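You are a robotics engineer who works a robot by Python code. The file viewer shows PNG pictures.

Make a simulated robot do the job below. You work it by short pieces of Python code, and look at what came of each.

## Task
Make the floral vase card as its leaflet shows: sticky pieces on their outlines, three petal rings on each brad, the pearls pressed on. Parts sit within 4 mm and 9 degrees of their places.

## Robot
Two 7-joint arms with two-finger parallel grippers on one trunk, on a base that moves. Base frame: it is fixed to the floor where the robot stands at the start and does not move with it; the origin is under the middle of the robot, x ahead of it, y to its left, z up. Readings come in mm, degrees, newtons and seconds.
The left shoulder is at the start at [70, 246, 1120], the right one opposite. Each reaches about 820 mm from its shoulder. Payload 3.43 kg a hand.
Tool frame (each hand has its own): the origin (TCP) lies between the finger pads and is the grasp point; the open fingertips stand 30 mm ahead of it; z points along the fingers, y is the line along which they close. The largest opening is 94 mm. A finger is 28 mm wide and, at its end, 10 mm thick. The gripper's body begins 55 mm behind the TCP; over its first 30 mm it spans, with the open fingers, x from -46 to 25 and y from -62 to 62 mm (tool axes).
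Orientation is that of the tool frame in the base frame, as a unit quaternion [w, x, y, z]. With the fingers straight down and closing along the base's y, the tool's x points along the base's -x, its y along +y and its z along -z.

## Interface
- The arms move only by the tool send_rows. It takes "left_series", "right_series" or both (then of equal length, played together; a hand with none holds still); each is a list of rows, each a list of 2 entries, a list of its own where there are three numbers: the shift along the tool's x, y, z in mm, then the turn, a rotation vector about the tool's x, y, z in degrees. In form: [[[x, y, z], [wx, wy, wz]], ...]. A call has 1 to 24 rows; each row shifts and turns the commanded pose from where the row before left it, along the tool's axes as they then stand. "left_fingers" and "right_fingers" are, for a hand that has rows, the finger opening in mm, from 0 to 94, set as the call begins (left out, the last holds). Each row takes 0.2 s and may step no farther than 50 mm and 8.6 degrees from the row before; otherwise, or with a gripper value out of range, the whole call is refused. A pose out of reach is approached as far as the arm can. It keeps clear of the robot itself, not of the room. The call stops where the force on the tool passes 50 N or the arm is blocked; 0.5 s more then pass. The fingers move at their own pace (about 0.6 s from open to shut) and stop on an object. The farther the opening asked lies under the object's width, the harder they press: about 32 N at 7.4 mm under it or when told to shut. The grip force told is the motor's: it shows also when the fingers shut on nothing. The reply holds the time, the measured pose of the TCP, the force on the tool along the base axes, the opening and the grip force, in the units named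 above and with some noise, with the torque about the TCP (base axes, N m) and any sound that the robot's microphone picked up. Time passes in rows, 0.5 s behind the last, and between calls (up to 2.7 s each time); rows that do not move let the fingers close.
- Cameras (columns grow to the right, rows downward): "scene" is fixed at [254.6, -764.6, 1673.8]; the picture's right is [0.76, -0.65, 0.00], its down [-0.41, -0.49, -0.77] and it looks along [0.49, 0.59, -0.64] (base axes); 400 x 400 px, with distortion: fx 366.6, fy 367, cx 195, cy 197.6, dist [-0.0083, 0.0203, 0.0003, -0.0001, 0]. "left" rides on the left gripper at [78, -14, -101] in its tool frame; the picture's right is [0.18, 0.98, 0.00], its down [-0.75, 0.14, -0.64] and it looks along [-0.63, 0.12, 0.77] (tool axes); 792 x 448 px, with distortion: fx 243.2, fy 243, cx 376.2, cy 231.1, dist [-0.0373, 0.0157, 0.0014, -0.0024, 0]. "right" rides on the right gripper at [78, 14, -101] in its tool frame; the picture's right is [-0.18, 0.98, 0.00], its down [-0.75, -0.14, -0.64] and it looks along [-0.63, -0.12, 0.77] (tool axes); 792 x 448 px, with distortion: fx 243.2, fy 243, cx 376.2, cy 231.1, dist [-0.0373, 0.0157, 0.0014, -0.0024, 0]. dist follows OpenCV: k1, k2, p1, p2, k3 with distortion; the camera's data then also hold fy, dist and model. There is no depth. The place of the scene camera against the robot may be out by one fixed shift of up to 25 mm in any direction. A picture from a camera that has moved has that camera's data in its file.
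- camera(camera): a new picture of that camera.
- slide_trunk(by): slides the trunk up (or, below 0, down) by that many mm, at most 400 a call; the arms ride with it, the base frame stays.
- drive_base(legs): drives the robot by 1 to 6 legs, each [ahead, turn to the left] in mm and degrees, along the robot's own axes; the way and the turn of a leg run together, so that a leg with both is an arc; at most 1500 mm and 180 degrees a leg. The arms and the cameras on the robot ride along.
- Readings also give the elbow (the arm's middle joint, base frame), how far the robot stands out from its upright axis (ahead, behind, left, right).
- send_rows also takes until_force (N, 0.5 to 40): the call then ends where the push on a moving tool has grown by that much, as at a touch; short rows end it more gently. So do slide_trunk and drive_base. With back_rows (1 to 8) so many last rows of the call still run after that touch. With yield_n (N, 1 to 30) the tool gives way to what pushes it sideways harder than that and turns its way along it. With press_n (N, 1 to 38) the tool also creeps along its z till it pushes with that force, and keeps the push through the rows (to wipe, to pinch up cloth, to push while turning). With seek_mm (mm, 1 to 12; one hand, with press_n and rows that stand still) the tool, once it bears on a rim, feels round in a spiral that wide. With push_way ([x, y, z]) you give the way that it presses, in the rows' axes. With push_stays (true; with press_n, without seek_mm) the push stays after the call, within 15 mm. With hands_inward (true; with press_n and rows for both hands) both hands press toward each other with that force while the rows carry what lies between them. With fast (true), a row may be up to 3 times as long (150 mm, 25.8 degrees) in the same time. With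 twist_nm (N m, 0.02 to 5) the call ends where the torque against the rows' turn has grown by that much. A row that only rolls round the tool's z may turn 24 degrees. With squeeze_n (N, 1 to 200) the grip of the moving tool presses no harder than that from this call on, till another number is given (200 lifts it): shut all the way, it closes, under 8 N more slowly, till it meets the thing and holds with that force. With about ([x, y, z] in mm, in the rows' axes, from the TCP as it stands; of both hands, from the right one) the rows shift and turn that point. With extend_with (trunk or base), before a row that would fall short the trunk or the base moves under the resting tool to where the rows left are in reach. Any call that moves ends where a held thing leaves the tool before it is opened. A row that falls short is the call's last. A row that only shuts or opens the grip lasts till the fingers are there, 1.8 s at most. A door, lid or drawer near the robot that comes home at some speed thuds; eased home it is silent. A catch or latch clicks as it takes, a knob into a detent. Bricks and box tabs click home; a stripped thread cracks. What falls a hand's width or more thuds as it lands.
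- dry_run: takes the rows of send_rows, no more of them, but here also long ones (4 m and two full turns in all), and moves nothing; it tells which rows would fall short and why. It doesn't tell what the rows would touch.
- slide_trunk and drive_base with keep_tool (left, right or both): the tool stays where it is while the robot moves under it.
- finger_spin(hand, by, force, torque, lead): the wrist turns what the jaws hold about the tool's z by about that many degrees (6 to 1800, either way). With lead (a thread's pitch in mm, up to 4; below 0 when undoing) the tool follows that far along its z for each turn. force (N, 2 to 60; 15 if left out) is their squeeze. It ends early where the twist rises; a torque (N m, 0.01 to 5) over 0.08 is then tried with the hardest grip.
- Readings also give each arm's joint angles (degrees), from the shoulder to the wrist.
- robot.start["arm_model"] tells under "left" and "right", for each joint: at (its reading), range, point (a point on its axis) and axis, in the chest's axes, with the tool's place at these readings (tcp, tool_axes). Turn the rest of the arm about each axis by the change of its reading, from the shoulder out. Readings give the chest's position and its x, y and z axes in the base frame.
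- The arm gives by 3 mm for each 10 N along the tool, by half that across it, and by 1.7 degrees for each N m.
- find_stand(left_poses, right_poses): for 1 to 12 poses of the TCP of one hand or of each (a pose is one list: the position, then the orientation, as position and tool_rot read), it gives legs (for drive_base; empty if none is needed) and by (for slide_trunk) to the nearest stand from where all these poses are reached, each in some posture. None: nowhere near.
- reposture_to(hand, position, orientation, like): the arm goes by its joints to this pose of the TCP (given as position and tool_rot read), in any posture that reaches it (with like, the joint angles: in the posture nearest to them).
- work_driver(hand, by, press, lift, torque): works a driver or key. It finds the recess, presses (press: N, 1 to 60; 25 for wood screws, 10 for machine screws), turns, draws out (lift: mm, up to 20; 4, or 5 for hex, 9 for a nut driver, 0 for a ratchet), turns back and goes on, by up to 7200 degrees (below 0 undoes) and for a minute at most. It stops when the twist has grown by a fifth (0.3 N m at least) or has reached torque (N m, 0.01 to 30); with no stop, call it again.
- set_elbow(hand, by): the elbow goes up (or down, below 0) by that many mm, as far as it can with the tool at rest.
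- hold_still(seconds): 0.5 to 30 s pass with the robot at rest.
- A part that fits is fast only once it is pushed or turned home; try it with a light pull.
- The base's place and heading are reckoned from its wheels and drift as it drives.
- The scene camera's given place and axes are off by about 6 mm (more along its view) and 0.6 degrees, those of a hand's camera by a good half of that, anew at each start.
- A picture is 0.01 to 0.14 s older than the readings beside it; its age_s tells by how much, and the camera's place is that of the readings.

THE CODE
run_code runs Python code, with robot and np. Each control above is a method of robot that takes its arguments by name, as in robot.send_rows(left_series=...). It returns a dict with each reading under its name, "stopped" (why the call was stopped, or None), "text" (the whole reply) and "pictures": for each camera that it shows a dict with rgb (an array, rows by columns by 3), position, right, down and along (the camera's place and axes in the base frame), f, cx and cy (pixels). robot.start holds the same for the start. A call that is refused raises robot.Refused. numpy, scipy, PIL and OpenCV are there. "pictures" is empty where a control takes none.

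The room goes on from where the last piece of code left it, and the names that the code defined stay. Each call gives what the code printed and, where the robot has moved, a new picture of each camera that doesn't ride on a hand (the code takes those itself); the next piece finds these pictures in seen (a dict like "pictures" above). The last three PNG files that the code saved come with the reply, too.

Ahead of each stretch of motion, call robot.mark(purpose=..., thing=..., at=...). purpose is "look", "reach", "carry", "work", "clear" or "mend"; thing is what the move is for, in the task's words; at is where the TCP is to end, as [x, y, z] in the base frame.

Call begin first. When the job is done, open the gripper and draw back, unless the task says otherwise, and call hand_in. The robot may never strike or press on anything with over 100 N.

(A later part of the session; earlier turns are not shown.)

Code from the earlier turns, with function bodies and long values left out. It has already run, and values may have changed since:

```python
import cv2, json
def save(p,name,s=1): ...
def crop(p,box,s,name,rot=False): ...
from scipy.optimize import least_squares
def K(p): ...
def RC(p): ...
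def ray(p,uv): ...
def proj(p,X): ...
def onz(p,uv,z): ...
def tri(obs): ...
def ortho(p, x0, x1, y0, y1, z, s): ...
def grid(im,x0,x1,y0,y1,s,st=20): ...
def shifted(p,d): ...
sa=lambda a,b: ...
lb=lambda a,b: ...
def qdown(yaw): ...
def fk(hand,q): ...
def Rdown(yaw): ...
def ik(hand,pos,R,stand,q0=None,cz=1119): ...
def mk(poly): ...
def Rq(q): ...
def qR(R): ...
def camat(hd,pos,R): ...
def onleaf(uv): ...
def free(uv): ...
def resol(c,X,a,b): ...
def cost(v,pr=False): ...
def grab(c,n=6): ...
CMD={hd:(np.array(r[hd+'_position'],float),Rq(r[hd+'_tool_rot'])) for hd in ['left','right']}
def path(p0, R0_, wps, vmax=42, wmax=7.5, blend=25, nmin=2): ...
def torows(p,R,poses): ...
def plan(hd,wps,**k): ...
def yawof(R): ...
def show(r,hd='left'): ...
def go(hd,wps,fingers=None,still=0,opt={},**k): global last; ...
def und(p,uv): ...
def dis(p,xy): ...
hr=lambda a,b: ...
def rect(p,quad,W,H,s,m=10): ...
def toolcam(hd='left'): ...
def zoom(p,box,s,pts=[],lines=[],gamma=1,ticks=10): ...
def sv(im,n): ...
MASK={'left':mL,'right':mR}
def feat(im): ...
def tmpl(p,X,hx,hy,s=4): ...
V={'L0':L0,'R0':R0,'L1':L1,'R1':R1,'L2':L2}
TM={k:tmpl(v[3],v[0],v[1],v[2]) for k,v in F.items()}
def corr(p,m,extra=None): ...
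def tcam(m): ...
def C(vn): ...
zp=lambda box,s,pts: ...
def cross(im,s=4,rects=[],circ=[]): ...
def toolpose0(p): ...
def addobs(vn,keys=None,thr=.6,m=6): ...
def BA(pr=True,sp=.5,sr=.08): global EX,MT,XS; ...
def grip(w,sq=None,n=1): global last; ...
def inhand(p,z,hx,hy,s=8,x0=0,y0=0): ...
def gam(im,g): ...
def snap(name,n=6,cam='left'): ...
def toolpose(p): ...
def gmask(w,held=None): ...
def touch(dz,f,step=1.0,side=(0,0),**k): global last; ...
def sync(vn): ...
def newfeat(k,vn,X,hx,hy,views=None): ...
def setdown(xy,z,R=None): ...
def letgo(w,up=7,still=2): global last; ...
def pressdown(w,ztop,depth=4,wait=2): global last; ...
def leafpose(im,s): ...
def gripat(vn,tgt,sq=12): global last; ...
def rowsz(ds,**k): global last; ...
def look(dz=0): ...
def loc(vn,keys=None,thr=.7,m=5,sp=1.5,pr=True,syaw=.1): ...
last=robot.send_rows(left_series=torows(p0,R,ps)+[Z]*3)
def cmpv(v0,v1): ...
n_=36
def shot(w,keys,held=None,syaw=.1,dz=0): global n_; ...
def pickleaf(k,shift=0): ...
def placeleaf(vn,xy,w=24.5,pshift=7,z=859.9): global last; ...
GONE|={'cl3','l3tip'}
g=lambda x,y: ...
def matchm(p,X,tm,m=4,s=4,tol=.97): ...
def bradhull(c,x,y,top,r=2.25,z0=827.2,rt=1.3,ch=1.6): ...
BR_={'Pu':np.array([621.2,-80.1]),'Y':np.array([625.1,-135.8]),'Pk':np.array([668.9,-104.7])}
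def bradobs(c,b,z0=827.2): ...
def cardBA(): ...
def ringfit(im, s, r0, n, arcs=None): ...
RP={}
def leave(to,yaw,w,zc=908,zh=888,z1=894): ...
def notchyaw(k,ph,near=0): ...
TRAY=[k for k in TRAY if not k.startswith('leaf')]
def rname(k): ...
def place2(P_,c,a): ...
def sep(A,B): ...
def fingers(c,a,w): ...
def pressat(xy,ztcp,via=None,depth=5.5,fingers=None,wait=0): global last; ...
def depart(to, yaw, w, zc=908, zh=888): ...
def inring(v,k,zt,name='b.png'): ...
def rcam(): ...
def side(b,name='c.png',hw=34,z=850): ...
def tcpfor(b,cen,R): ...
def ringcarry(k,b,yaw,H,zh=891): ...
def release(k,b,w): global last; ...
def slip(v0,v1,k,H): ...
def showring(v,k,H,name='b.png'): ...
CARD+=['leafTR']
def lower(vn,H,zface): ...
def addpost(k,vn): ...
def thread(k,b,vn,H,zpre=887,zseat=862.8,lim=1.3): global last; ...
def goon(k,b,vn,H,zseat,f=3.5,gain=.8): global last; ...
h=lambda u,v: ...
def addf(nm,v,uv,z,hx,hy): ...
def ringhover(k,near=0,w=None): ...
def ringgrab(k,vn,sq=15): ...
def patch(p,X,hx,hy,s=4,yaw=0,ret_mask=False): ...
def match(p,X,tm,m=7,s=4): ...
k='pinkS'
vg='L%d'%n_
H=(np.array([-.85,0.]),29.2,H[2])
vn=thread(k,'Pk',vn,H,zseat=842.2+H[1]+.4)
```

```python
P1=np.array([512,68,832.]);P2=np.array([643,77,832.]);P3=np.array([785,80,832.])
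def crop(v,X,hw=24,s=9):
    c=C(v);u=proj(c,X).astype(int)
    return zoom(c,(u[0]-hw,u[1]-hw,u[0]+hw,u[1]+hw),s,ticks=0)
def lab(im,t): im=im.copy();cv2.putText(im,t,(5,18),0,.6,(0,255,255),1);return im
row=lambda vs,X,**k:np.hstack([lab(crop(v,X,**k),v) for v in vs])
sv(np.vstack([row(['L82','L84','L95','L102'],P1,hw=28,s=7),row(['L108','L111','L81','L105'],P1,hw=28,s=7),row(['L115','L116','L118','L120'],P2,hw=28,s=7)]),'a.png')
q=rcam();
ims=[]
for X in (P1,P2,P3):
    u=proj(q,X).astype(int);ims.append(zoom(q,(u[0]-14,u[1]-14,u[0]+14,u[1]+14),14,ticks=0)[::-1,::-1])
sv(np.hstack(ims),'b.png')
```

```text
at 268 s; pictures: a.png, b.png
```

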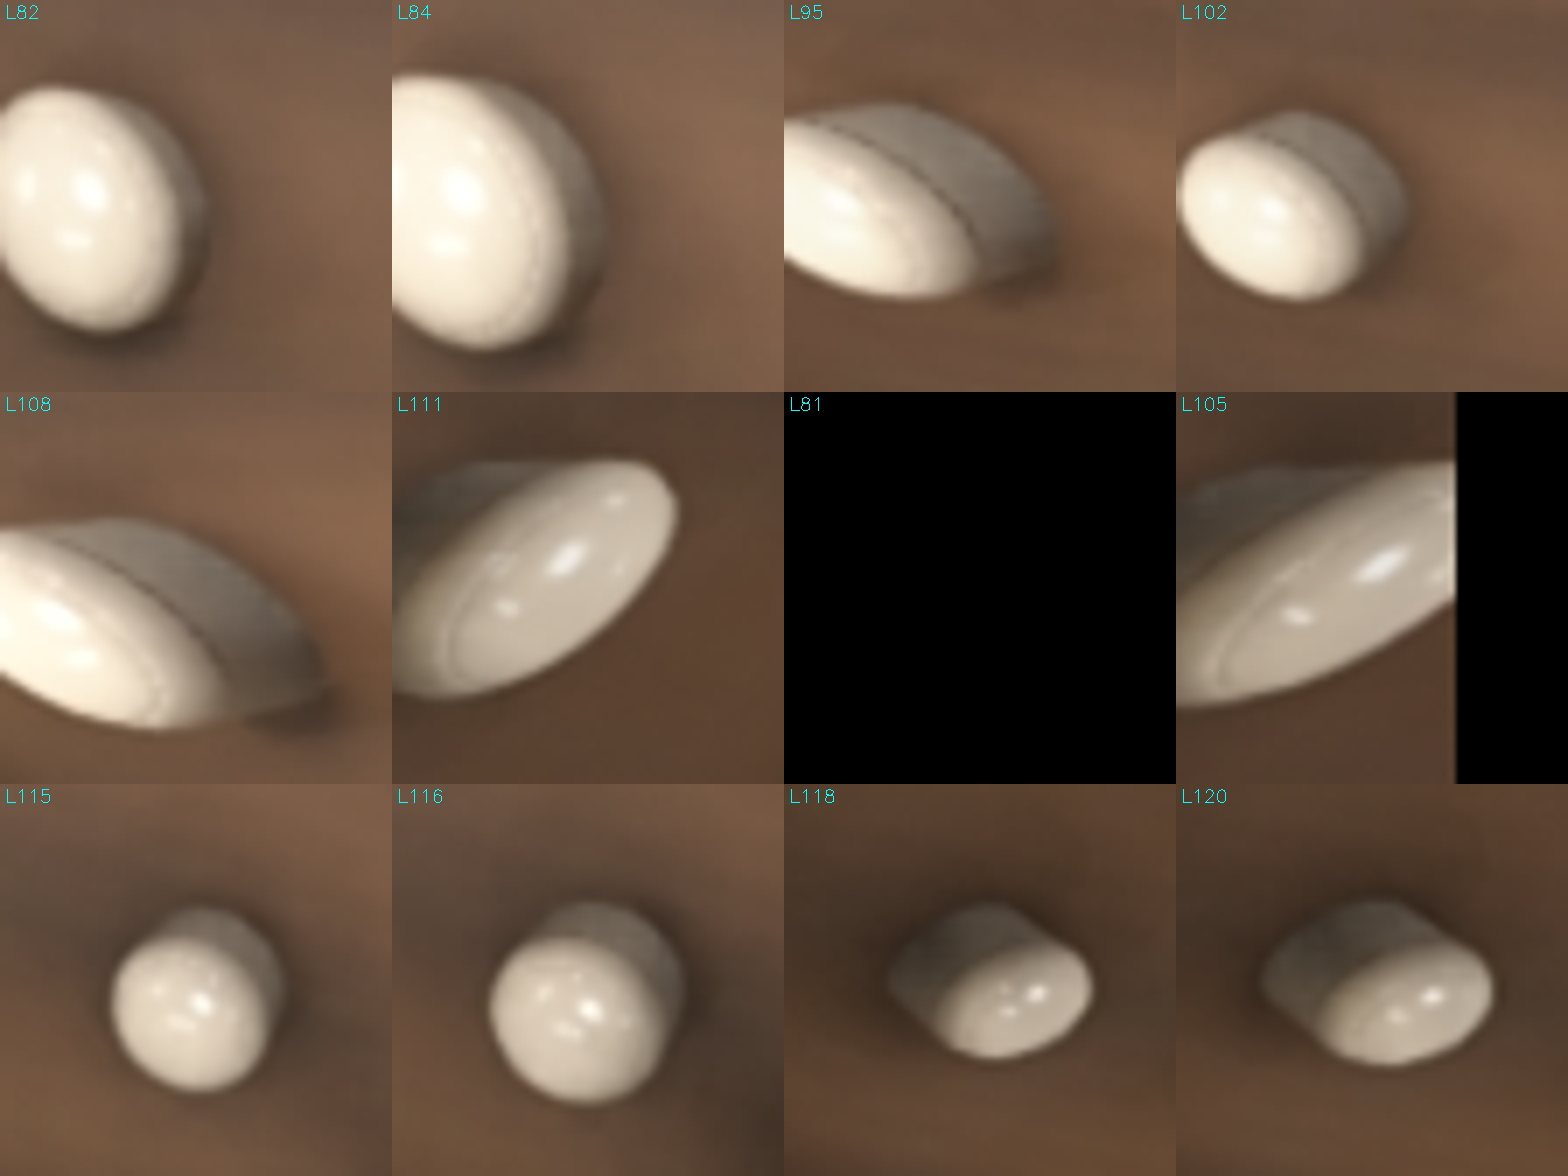

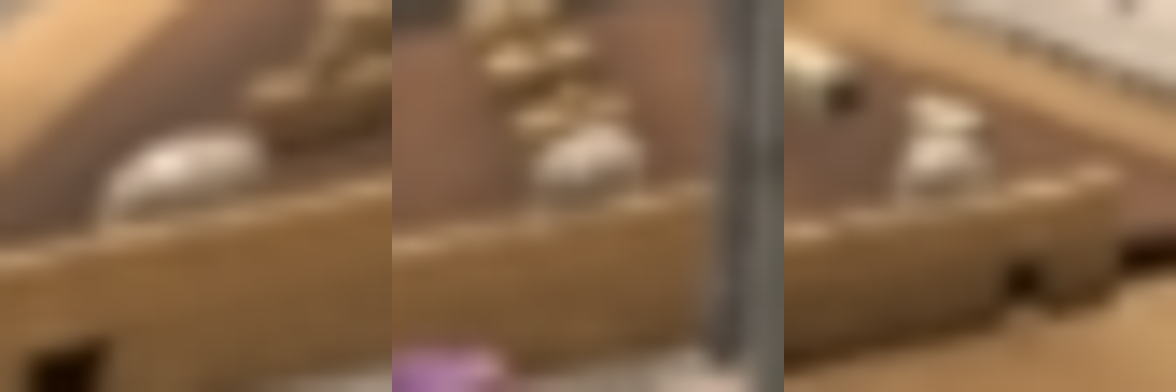

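```python
from scipy.spatial import ConvexHull
def pearlpts(X,r,z0,z1,hd):
    t=np.radians(np.arange(0,360,6.));P=[]
    for rr,z in [(r,z0),(r,z1)]+[(r*np.cos(a),z1+hd*np.sin(a)) for a in np.radians([15,30,45,60,75])]:
        P.append(np.c_[X[0]+rr*np.cos(t),X[1]+rr*np.sin(t),np.full_like(t,z)])
    return np.vstack(P)
def silh(c,X,hw=34,S=4):
    u=proj(c,X);x0,y0=(u-hw).astype(int)
    if x0<0 or y0<0 or x0+2*hw>792 or y0+2*hw>448: 
        x0=int(np.clip(x0,0,792-2*hw));y0=int(np.clip(y0,0,448-2*hw))
    sub=c['rgb'][y0:y0+2*hw,x0:x0+2*hw].astype(np.float32)
    g=cv2.resize(sub,None,fx=S,fy=S,interpolation=cv2.INTER_CUBIC)
    f=cv2.GaussianBlur(g[...,2]/(g[...,0]+4),(0,0),2);L=cv2.GaussianBlur(g.mean(2),(0,0),2)
    ci=((u-[x0,y0]+.5)*S-.5).astype(int)
    m=(f>.70).astype(np.uint8);n,lb=cv2.connectedComponents(m);i=lb[ci[1],ci[0]]
    if i==0: return None
    cn=max(cv2.findContours((lb==i).astype(np.uint8),cv2.RETR_EXTERNAL,cv2.CHAIN_APPROX_NONE)[0],key=len)[:,0].astype(float)
    # refine on the brightness edge
    cen=cn.mean(0);out=[]
    hull=cv2.convexHull(cn.astype(np.float32))[:,0]
    for p in cn[::5]:
        d=(p-cen)/np.linalg.norm(p-cen);tt=np.arange(-12,10,.5);Q=p+tt[:,None]*d
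        pr=cv2.remap(L,Q[None,:,0].astype(np.float32),Q[None,:,1].astype(np.float32),cv2.INTER_LINEAR)[0];gr=-np.gradient(pr)
        j=gr.argmax()
        out.append(np.r_[(Q[j] if gr[j]>1.2 else p)/S+.5/S-.5+[x0,y0],gr[j]>1.2])
    return np.array(out)
def sdist(P2d,Q):
    hh=ConvexHull(P2d);return (Q@hh.equations[:,:2].T+hh.equations[:,2]).max(1)
PS={1:np.array([510,64.,835]),2:np.array([643,77.,835])}
views={1:['L82','L83','L84','L95','L96','L102','L103','L104','L111','L92'],2:['L115','L116','L117','L118','L120','L98','L111','L92','L95','L108','L89']}
D={}
for i in views:
    for v in views[i]:
        s=silh(C(v),PS[i])
        if s is not None and len(s)>20: D[i,v]=s
print(list(D))
def res(x):
    o=[]
    for (i,v),s in D.items():
        X=x[4+2*(i-1):6+2*(i-1)];o.append(sdist(proj(C_[v],pearlpts(X,*x[:4])),s[:,:2])*np.where(s[:,2],1,.5))
    return np.concatenate(o)
C_={v:C(v) for i,v in D}
r=least_squares(res,[7.5,826,834,3,510,64,643,77],loss='cauchy',f_scale=.4);print(r.x.round(2),np.median(np.abs(r.fun)));PX=r.x
ims=[]
for (i,v),s in list(D.items()):
    c=C_[v];pp=proj(c,pearlpts(PX[4+2*(i-1):6+2*(i-1)],*PX[:4]));hh=pp[ConvexHull(pp).vertices];u=hh.mean(0).astype(int)
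    ims.append(lab(zoom(c,(u[0]-32,u[1]-26,u[0]+32,u[1]+26),5,lines=[np.r_[hh,hh[:1]]],ticks=0),v))
while len(ims)%5: ims.append(ims[0]*0)
sv(np.vstack([np.hstack(ims[i:i+5]) for i in range(0,len(ims),5)]),'a.png')
```

```text
[(1, 'L82'), (1, 'L83'), (1, 'L84'), (1, 'L95'), (1, 'L96'), (1, 'L102'), (1, 'L103'), (1, 'L104'), (1, 'L111'), (1, 'L92'), (2, 'L115'), (2, 'L116'), (2, 'L117'), (2, 'L118'), (2, 'L120'), (2, 'L98'), (2, 'L111'), (2, 'L92'), (2, 'L95'), (2, 'L108'), (2, 'L89')]
[  6.74 826.47 836.08   3.33 514.17  60.11 644.17  77.04] 0.3576018196067281
at 268 s; pictures: a.png
```

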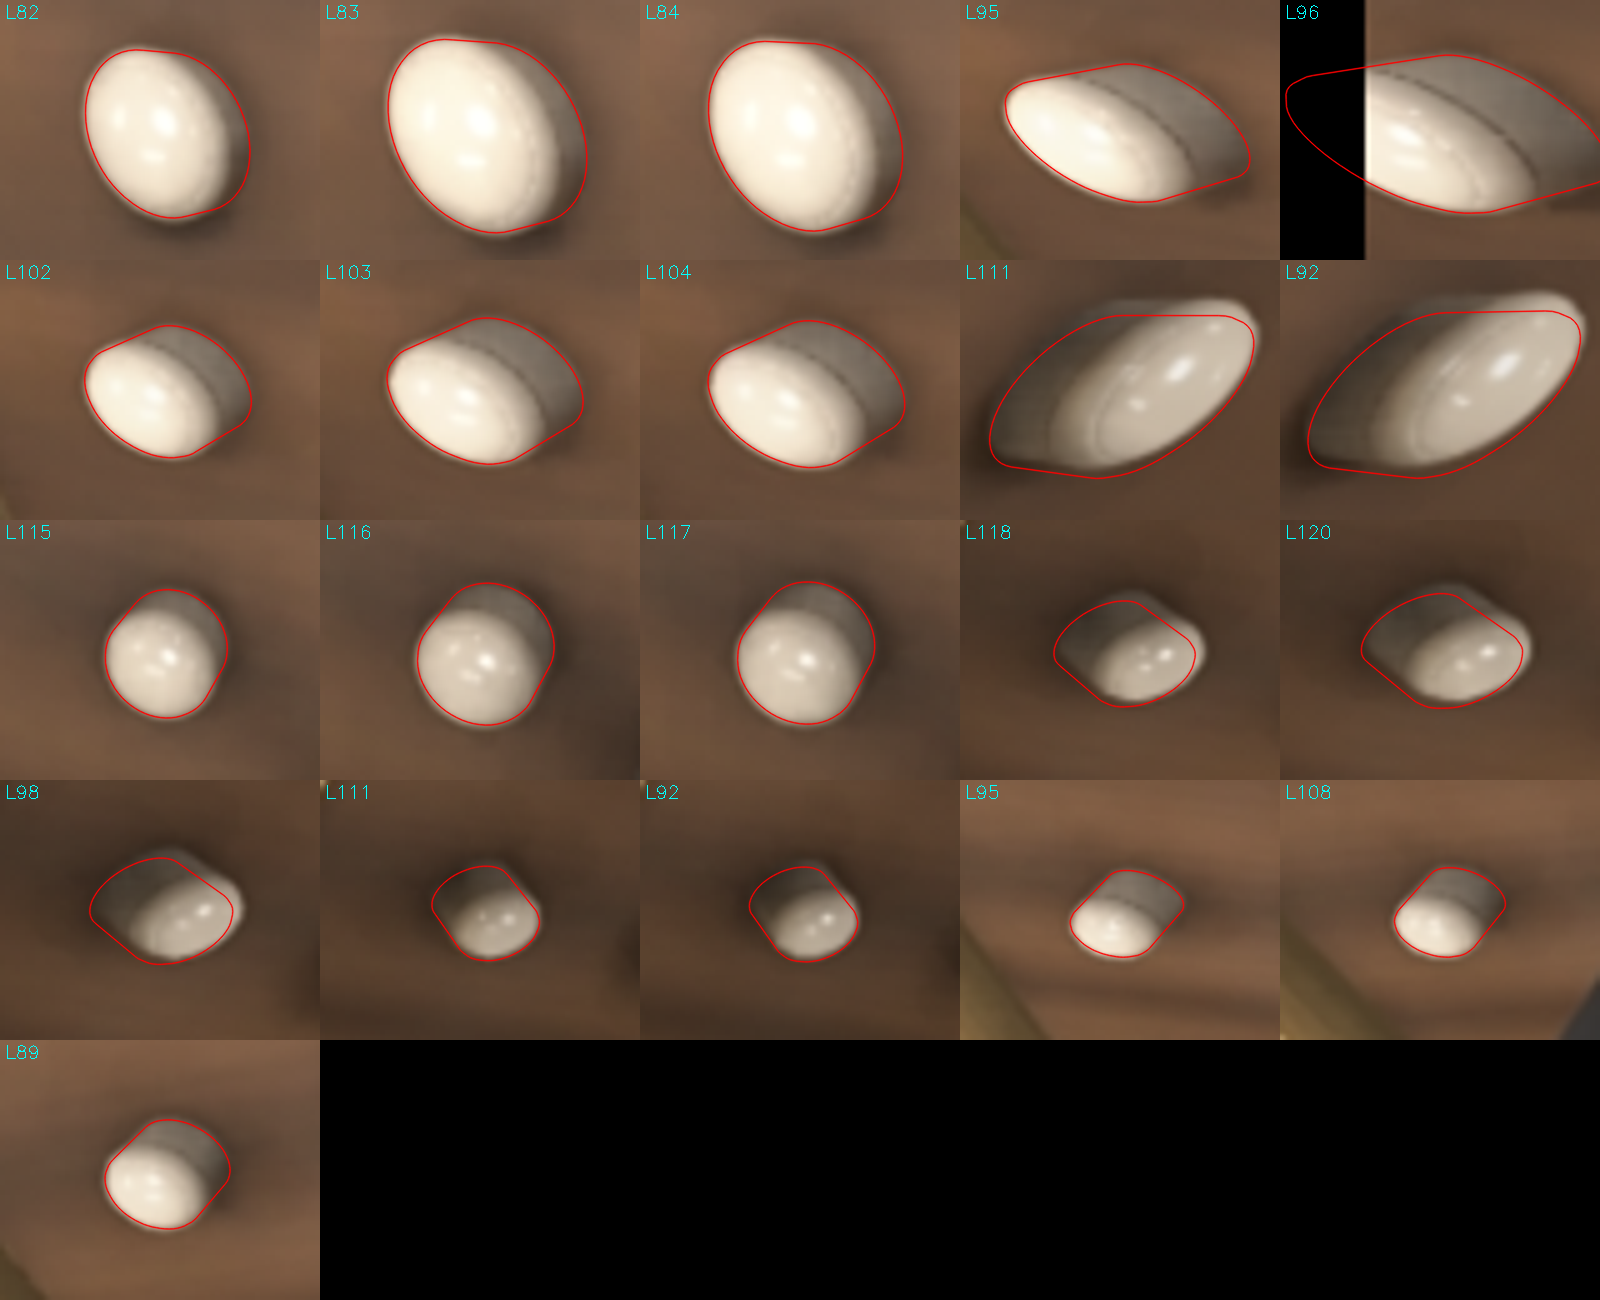

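```python
cand=[]
for v in V:
    if not v.startswith('L') or v=='L0': continue
    c=C(v);X=np.array([785,80,833.]);d=X-c['position']
    if d@c['along']<=0: continue
    u=proj(c,X)
    if 20<u[0]<770 and 20<u[1]<430 and V[v].get('mask',MASK['left'])[int(u[1]),int(u[0])]>0: cand.append((round(float(np.linalg.norm(d))),v))
print(sorted(cand)[:16])
vs=[v for _,v in sorted(cand)[:12]]
sv(np.vstack([row(vs[i:i+4],np.array([785,80,833.]),hw=30,s=6) for i in (0,4,8)]),'a.png')
sv(np.hstack([grid(ortho(C(v),470,700,-10,110,850,4),470,700,-10,110,4) if False else ortho(C(v),470,700,-10,110,850,4) for v in ('L82','L102','L111')]),'b.png')
```

```text
[(156, 'L20'), (176, 'L19'), (196, 'L25'), (210, 'L24'), (211, 'L4'), (212, 'L43'), (213, 'L3'), (229, 'L42'), (231, 'L48'), (244, 'L47'), (250, 'L2'), (264, 'L14'), (278, 'L13'), (287, 'L80'), (287, 'L81'), (301, 'L79')]
at 268 s; pictures: a.png, b.png
```

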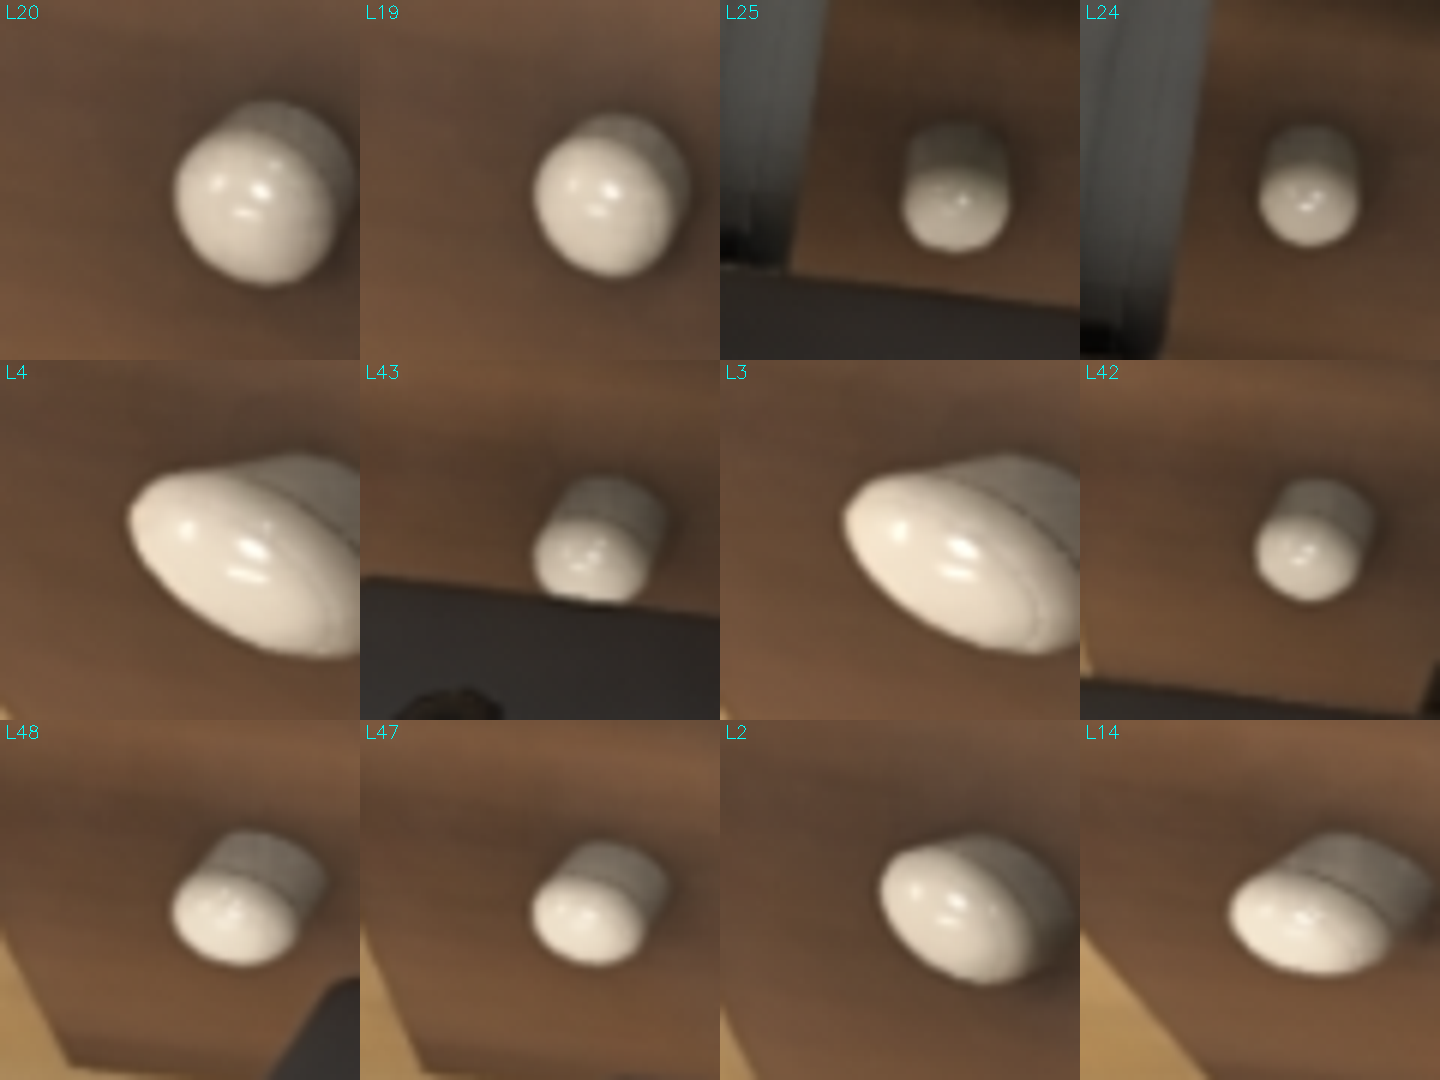

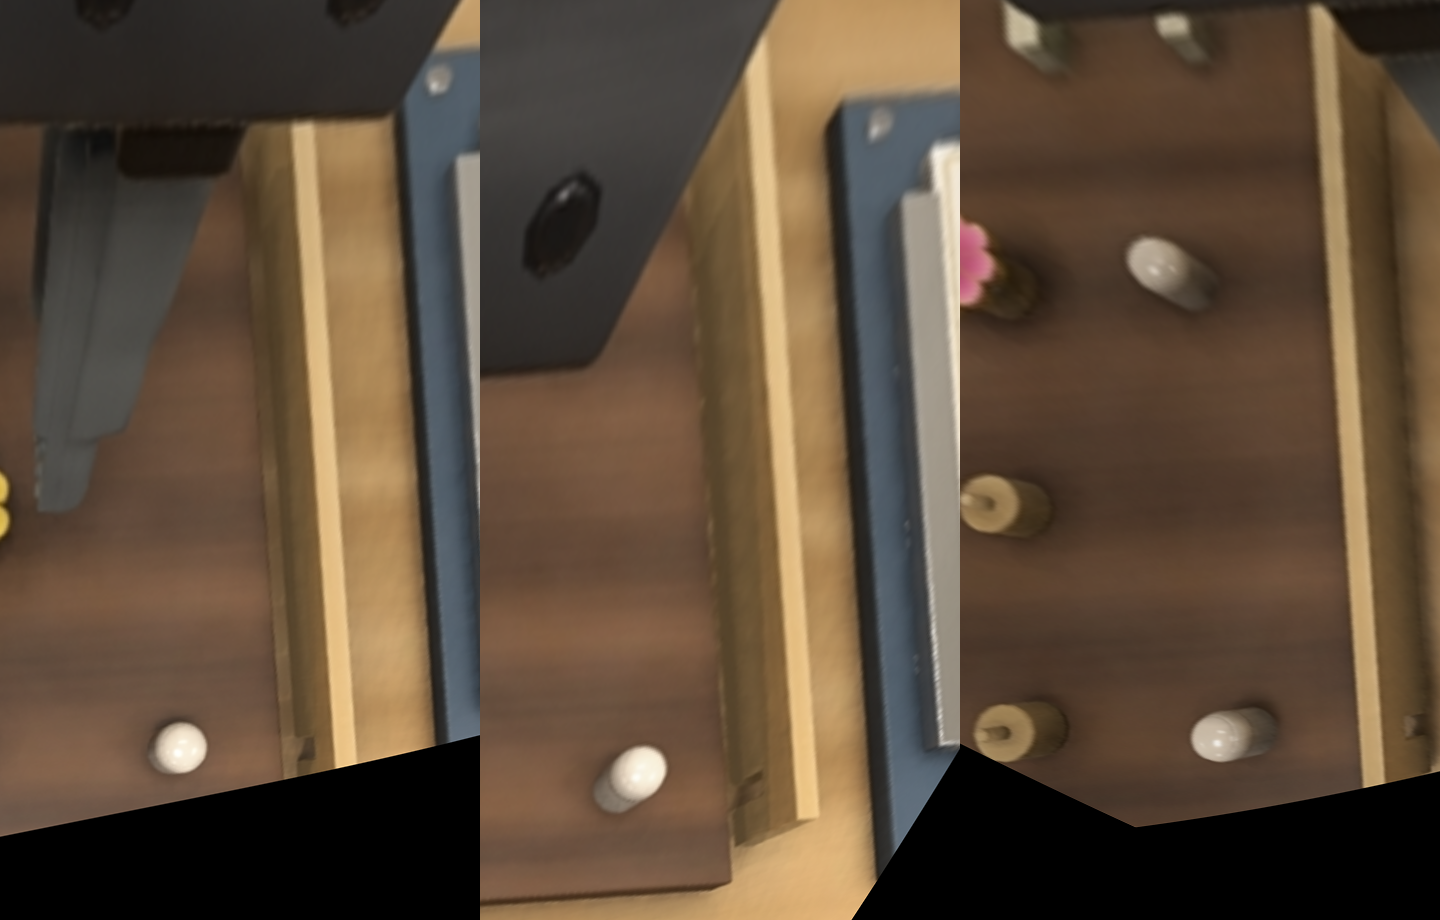

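```python
def fitpearl(vs,X0,par=None,pr=True):
    par=PX[:4] if par is None else par
    Cs={v:C(v) for v in vs};X=np.array(X0,float)
    for it in range(2):
        Ds={v:silh(Cs[v],np.r_[X[:2],835.5]) for v in vs};Ds={v:s for v,s in Ds.items() if s is not None and len(s)>20}
        f=lambda x:np.concatenate([sdist(proj(Cs[v],pearlpts(x,*par)),s[:,:2])*np.where(s[:,2],1,.5) for v,s in Ds.items()])
        r=least_squares(f,X[:2],loss='cauchy',f_scale=.4);X=r.x
    if pr: print(list(Ds),X.round(2),'res %.2f'%np.median(np.abs(r.fun)))
    return X
PE={1:PX[4:6],2:PX[6:8]}
PE[3]=fitpearl(['L20','L19','L24','L25','L42','L47','L48'],[783,87])
for v in ['L20','L19','L24','L42','L48']: fitpearl([v],PE[3])
print(PE)
p,R=CMD['left'];R1=Rdown(3.8)
ps=[(np.r_[p[:2],898],R),(np.r_[PE[3],905],R1),(np.r_[PE[3],860],R1)]
print(robot.dry_run(left_series=torows(p,R,ps))['text'][:500])
sv(grid(ortho(C('L19'),660,860,20,220,830,4),660,860,20,220,4),'a.png');save(V['L19'],'b.png',2)
print({k_:XS[k_].round(0) for k_ in TRAY if k_ not in GONE})
```

```text
['L20', 'L19', 'L24', 'L25', 'L42', 'L47', 'L48'] [784.24  86.79] res 0.38
['L20'] [784.31  86.85] res 0.13
['L19'] [784.44  86.91] res 0.11
['L24'] [784.48  86.57] res 0.21
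['L42'] [783.62  86.53] res 0.16
['L48'] [783.19  87.11] res 0.13
{1: array([514.16513794,  60.11195299]), 2: array([644.17196053,  77.04275736]), 3: array([784.24125014,  86.78903122])}
every row is in reach
{'vstand': array([711., 265., 835.]), 'bstand': array([792., 245., 835.]), 'ppinkL': array([574., 194., 834.]), 'pyelL': array([634., 266., 834.]), 'ppurL': array([515., 121., 834.]), 'pyelM': array([579., 126., 834.]), 'ppinkM': array([506., 257., 834.]), 'pyelS': array([511., 189., 834.]), 'ppurM': array([638., 198., 834.])}
at 268 s; pictures: scene, a.png, b.png
```

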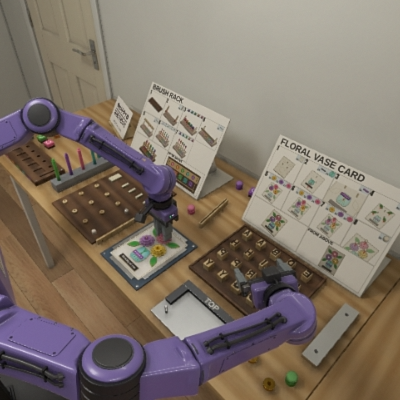

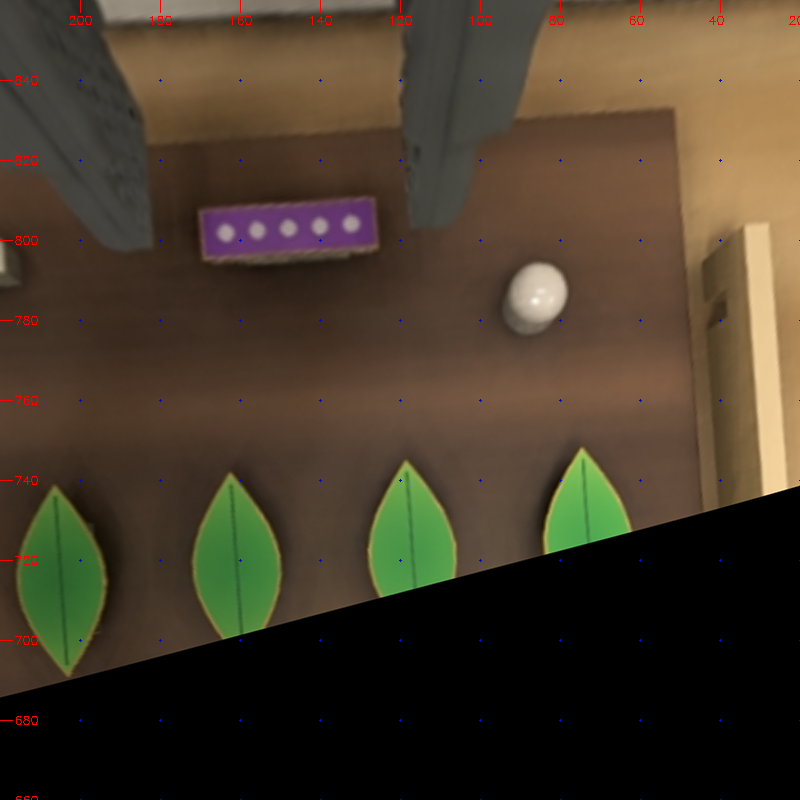

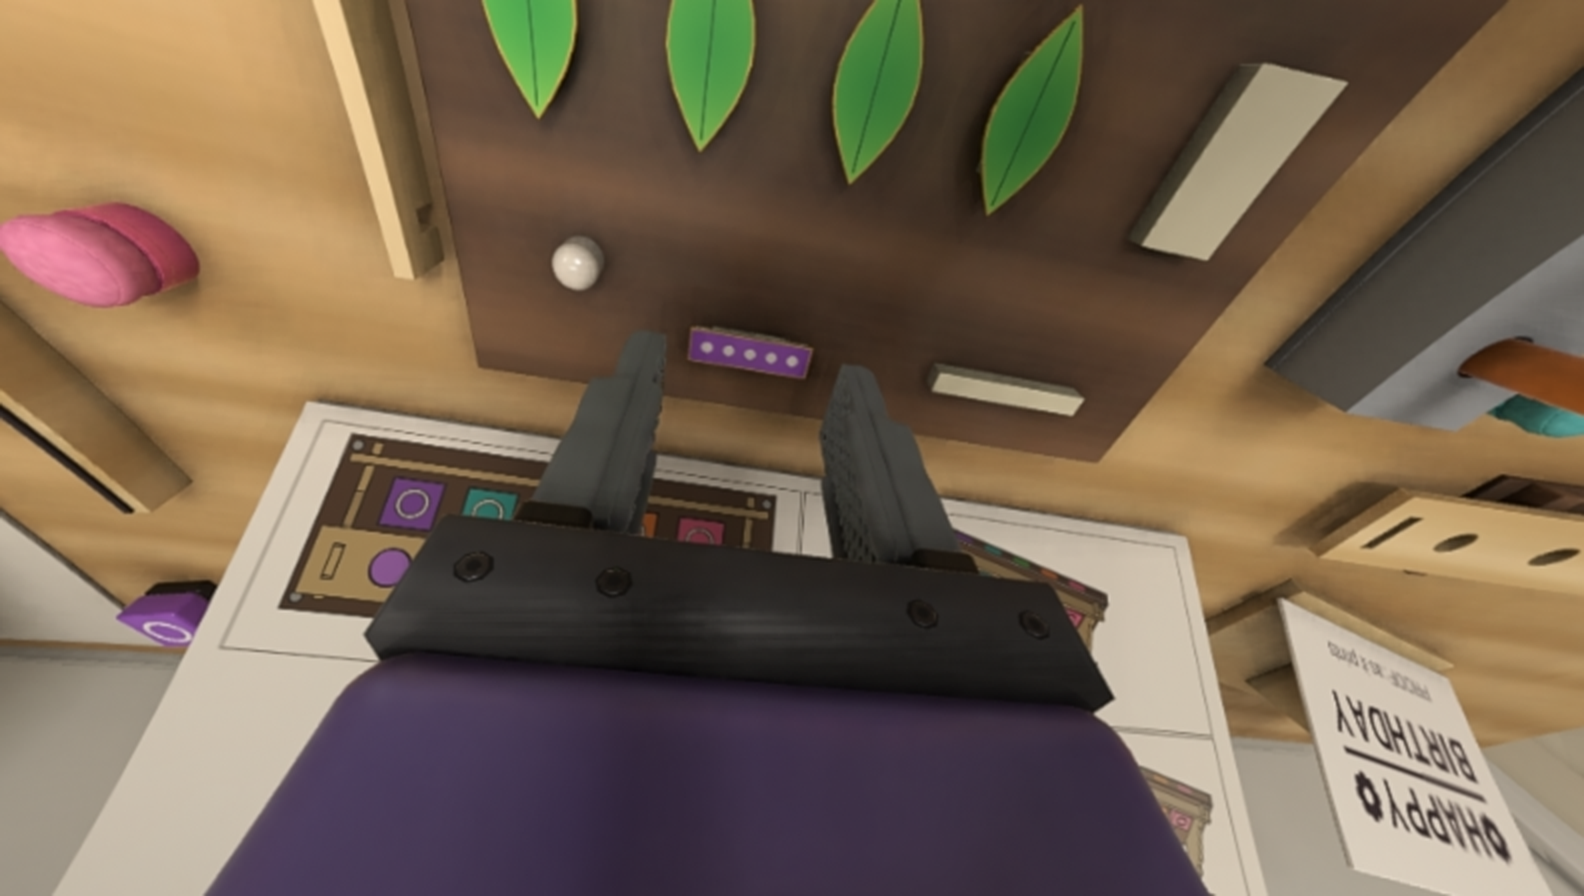

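```python
vn='L120';sync(vn); vn=release(k,'Pk',33); sync(vn)
XS['ppinkS']=np.r_[RP['pinkS'][0][:2],834.3];TM['ppinkS']=TM['pyelM'];TRAY.append('ppinkS')
def showpearl(v,X,name,par=None):
    c=C(v);pp=proj(c,pearlpts(X,*(PX[:4] if par is None else par)));hh=pp[ConvexHull(pp).vertices];u=hh.mean(0).astype(int)
    sv(zoom(c,(u[0]-30,u[1]-26,u[0]+30,u[1]+26),12,lines=[np.r_[hh,hh[:1]]],ticks=0,gamma=.8),name)
def pearlhover(i,w):
    robot.mark(purpose='reach',thing='a pearl',at=[float(PE[i][0]),float(PE[i][1]),861.])
    depart(PE[i],3.8,w,zh=880)
    vn=shot(w,TRAY);PE[i]=fitpearl([vn],PE[i]);showpearl(vn,PE[i],'a.png');save(V[vn],'b.png',2);return vn
vn=pearlhover(2,33)
```

```text
t 268.6 stop None pos [667.9, -104.2, 871.5] cmd [ 668.4 -103.9  871.9] yaw 3.9 zax [ 0.006 -0.002 -1.   ] F [-0.1, 0.0, -0.1] w 33.4 gf 0.0 q [113.1, -5.9, 42.6, 67.2, -23.9, -70.4, 80.9]
   ["left joints allow a turn about the tool's z of: [280.0, -110.0]"]
L121 true [ 668.68 -104.14  871.75] true-cmd [ 0.23 -0.29 -0.14] sd [0.13 0.15 0.36] yaw 4.14 {'kTR': [0.1, 0.0], 'vTop': [0.3, -0.3], 'ringYS': [-0.1, 0.2], 'ringPS': [-0.3, 0.1]}
on brad: offset [0.69 0.46] radius 13.60 phase 20.6
t 270.5 stop None pos [643.7, 77.2, 880.9] cmd [644.2  77.  880. ] yaw 3.9 zax [ 0.006 -0.004 -1.   ] F [0.0, 0.6, 0.5] w 33.4 gf 0.1 q [128.8, 21.0, 32.2, 100.9, -36.6, -58.2, 73.9]
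   ["left joints allow a turn about the tool's z of: [270.0, -140.0]"]
L122 true [644.27  76.6  880.46] true-cmd [ 0.1  -0.45  0.46] sd [0.19 0.32 0.48] yaw 3.92 {'ppinkL': [0.1, -0.1], 'pyelL': [-0.0, -0.1], 'pyelM': [-0.0, 0.1], 'ppurM': [-0.0, 0.1]}
['L122'] [643.84  77.26] res 0.13
at 271 s; pictures: scene, d.png, a.png, b.png
```

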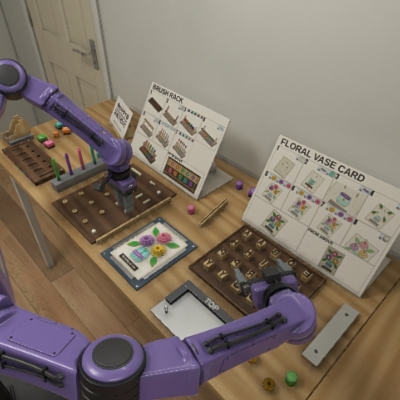

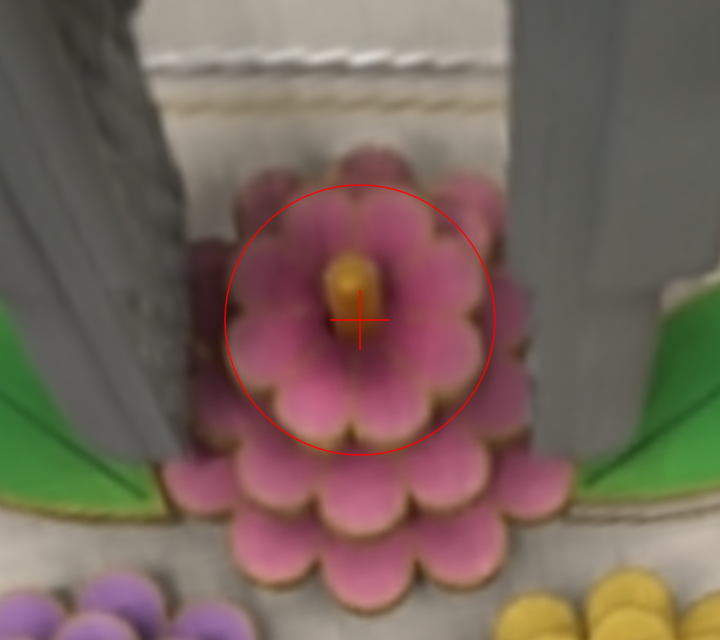

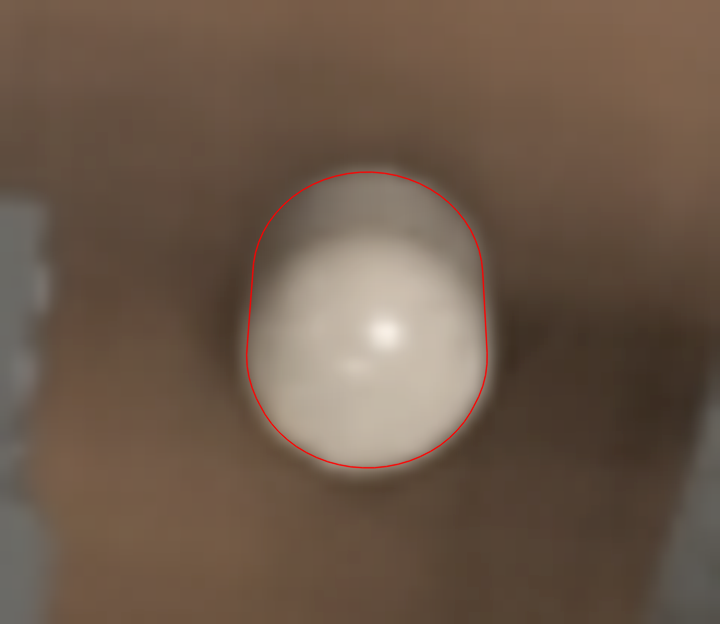

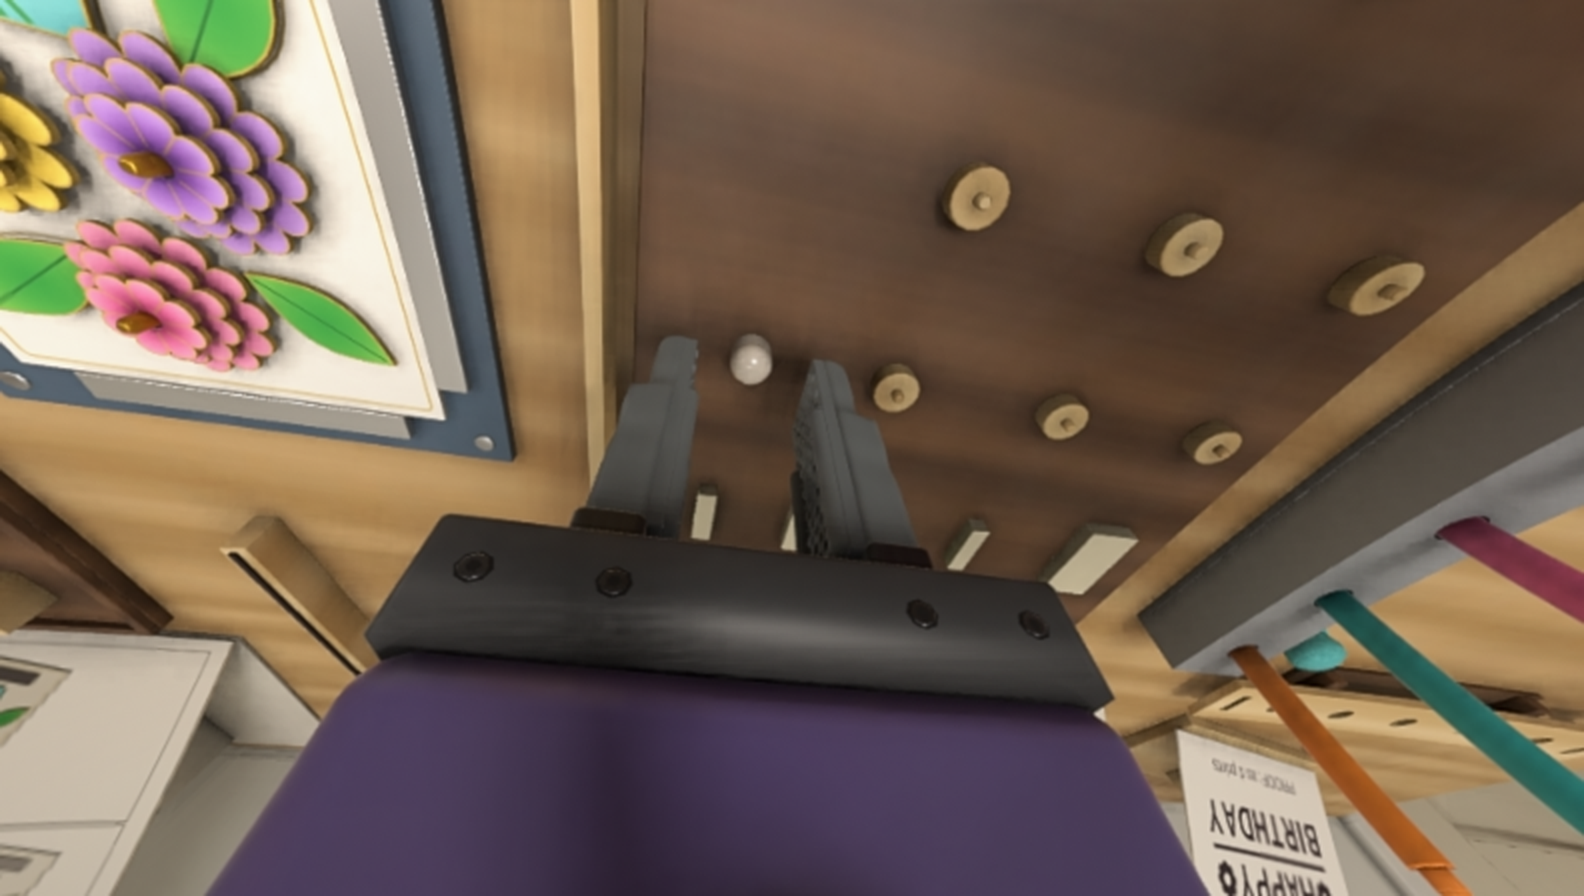

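```python
def pearlgrab(i,vn,sq=28,z=860.8,keys=None):
    keys=keys or TRAY
    c=sync(vn);tg=np.r_[PE[i],z];w=last['left_gripper_width']
    go('left',[(tg+[0,0,9],None),(tg,None)],vmax=16)
    v2=shot(w,keys);PE[i]=fitpearl([v2],PE[i]);showpearl(v2,PE[i],'a.png')
    gripat(v2,np.r_[PE[i],z],sq)
    v3=shot(14,keys,(9,7));c=C(v3);print('pearl in tool frame',(c['R'].T@(np.r_[PE[i],PX[1]]-c['t'])).round(2));showpearl(v3,PE[i],'b.png')
    return v2,v3
XS['ppinkS']=np.r_[RP['pinkS'][0][:2],834.3];TM['ppinkS']=tmpl(C(vn),XS['ppinkS'],11,11)
v2,vg=pearlgrab(2,vn)
```

```text
t 271.6 stop None pos [644.0, 77.2, 860.7] cmd [643.8  77.3 860.8] yaw 3.9 zax [ 0.004 -0.002 -1.   ] F [0.3, 0.8, -0.8] w 33.4 gf 0.0 q [126.0, 20.5, 32.0, 100.1, -39.2, -56.2, 74.3]
   ["left joints allow a turn about the tool's z of: [270.0, -150.0]"]
L123 true [644.85  76.92 860.7 ] true-cmd [ 1.01 -0.34 -0.1 ] sd [0.17 0.3  0.43] yaw 3.92 {'ppinkL': [0.0, -0.2], 'pyelL': [0.0, -0.1], 'pyelM': [-0.0, 0.2], 'ppurM': [-0.0, 0.1]}
['L123'] [643.75  77.16] res 0.20
t 272.4 stop None pos [642.0, 79.6, 860.5] cmd [643.7  77.2 860.8] yaw 3.9 zax [ 0.006 -0.002 -1.   ] F [-0.5, -0.2, -0.2] w 12.5 gf 26.5 q [126.2, 20.6, 31.8, 100.5, -39.3, -56.0, 74.4]
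   ["left joints allow a turn about the tool's z of: [270.0, -150.0]"]
L124 true [643.43  77.84 860.44] true-cmd [-0.31  0.67 -0.36] sd [0.17 0.24 0.35] yaw 3.93 {'ppinkL': [0.1, -0.2], 'pyelL': [0.0, -0.1], 'pyelM': [-0.0, 0.1], 'ppurM': [-0.1, 0.1], 'ppinkS': [0.0, -0.0]}
pearl in tool frame [-0.16 -0.66 33.97]
at 272 s; pictures: scene, a.png, b.png
```

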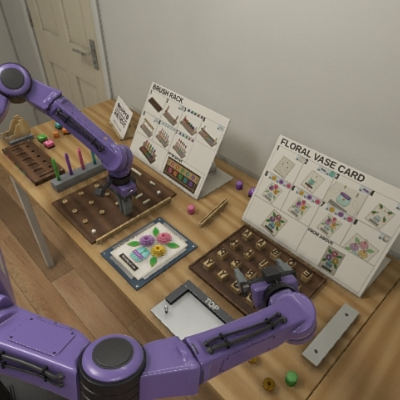

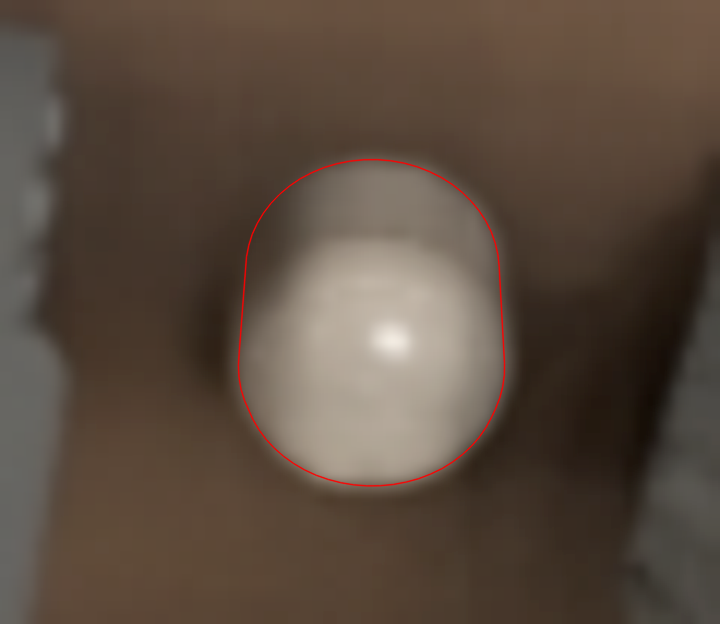

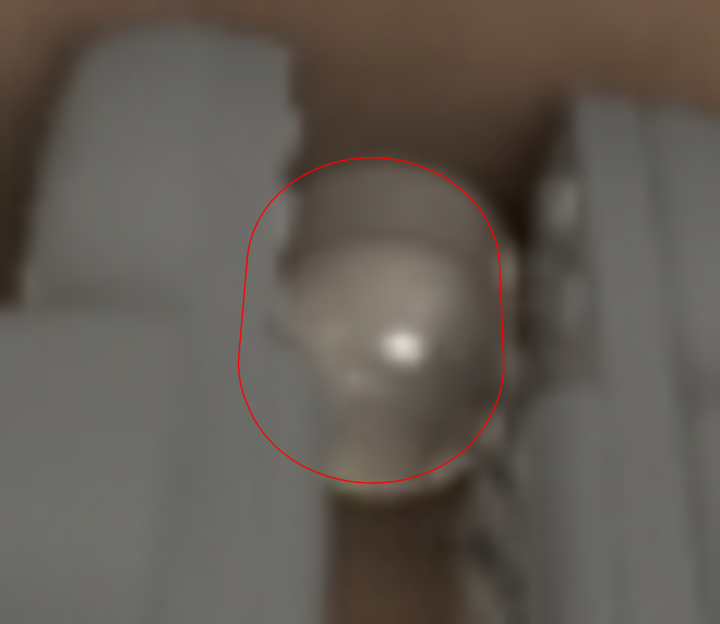

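```python
HP=np.array([-.45,0.,34.0])
def toolpearl(v,hp,name):
    c=tcam(MT['left']);c['rgb']=V[v]['rgb']
    P_=pearlpts([0,0],PX[0],0,PX[2]-PX[1],PX[3]);P_=np.c_[P_[:,0]+hp[0],P_[:,1]+hp[1],hp[2]-P_[:,2]]
    pp=proj(c,P_);hh=pp[ConvexHull(pp).vertices]
    u=proj(c,np.array([0,0,29.])).astype(int)
    im=zoom(c,(u[0]-30,u[1]-34,u[0]+30,u[1]+24),11,lines=[np.r_[hh,hh[:1]]],ticks=0,gamma=.75)
    if name: sv(im,name)
    return im
def pearlcarry(b,hp,yaw=3.8):
    xy=tcpfor(BR_[b],hp[:2],Rdown(yaw))
    robot.mark(purpose='carry',thing='a pearl',at=[float(xy[0]),float(xy[1]),884.])
    leave(xy,yaw,None,zc=912,zh=850.1+hp[2]+6,z1=896)
    vn=shot(14,CARD,(9,7),syaw=.5);side(BR_[b]);save(V[vn],'a.png',2)
    return vn
sync(vg); vn=pearlcarry('Pk',HP); sv(np.hstack([toolpearl(vg,HP,None),toolpearl(vn,HP,None)]),'b.png')
```

```text
t 274.5 stop None pos [666.9, -105.5, 890.5] cmd [ 668.1 -104.5  890.1] yaw 3.9 zax [ 0.004 -0.002 -1.   ] F [-0.3, -0.9, 1.0] w 12.4 gf 25.5 q [115.9, -6.0, 42.4, 68.2, -21.3, -71.6, 80.8]
   ["left joints allow a turn about the tool's z of: [280.0, -100.0]"]
L125 true [ 666.52 -104.67  890.89] true-cmd [-1.6  -0.22  0.79] sd [0.13 0.14 0.25] yaw 4.03 {'vC': [0.1, -0.2], 'kTR': [0.2, -0.0], 'kTL': [-0.4, -0.0], 'leafLL': [0.4, 0.1], 'leafTR': [-0.1, -0.1], 'tipTR': [0.4, 0.1], 'vTop': [0.1, -0.2], 'ringYS': [-0.2, 0.3], 'ringPS': [-0.3, 0.0]}
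at 274 s; pictures: scene, c.png, a.png, b.png
```

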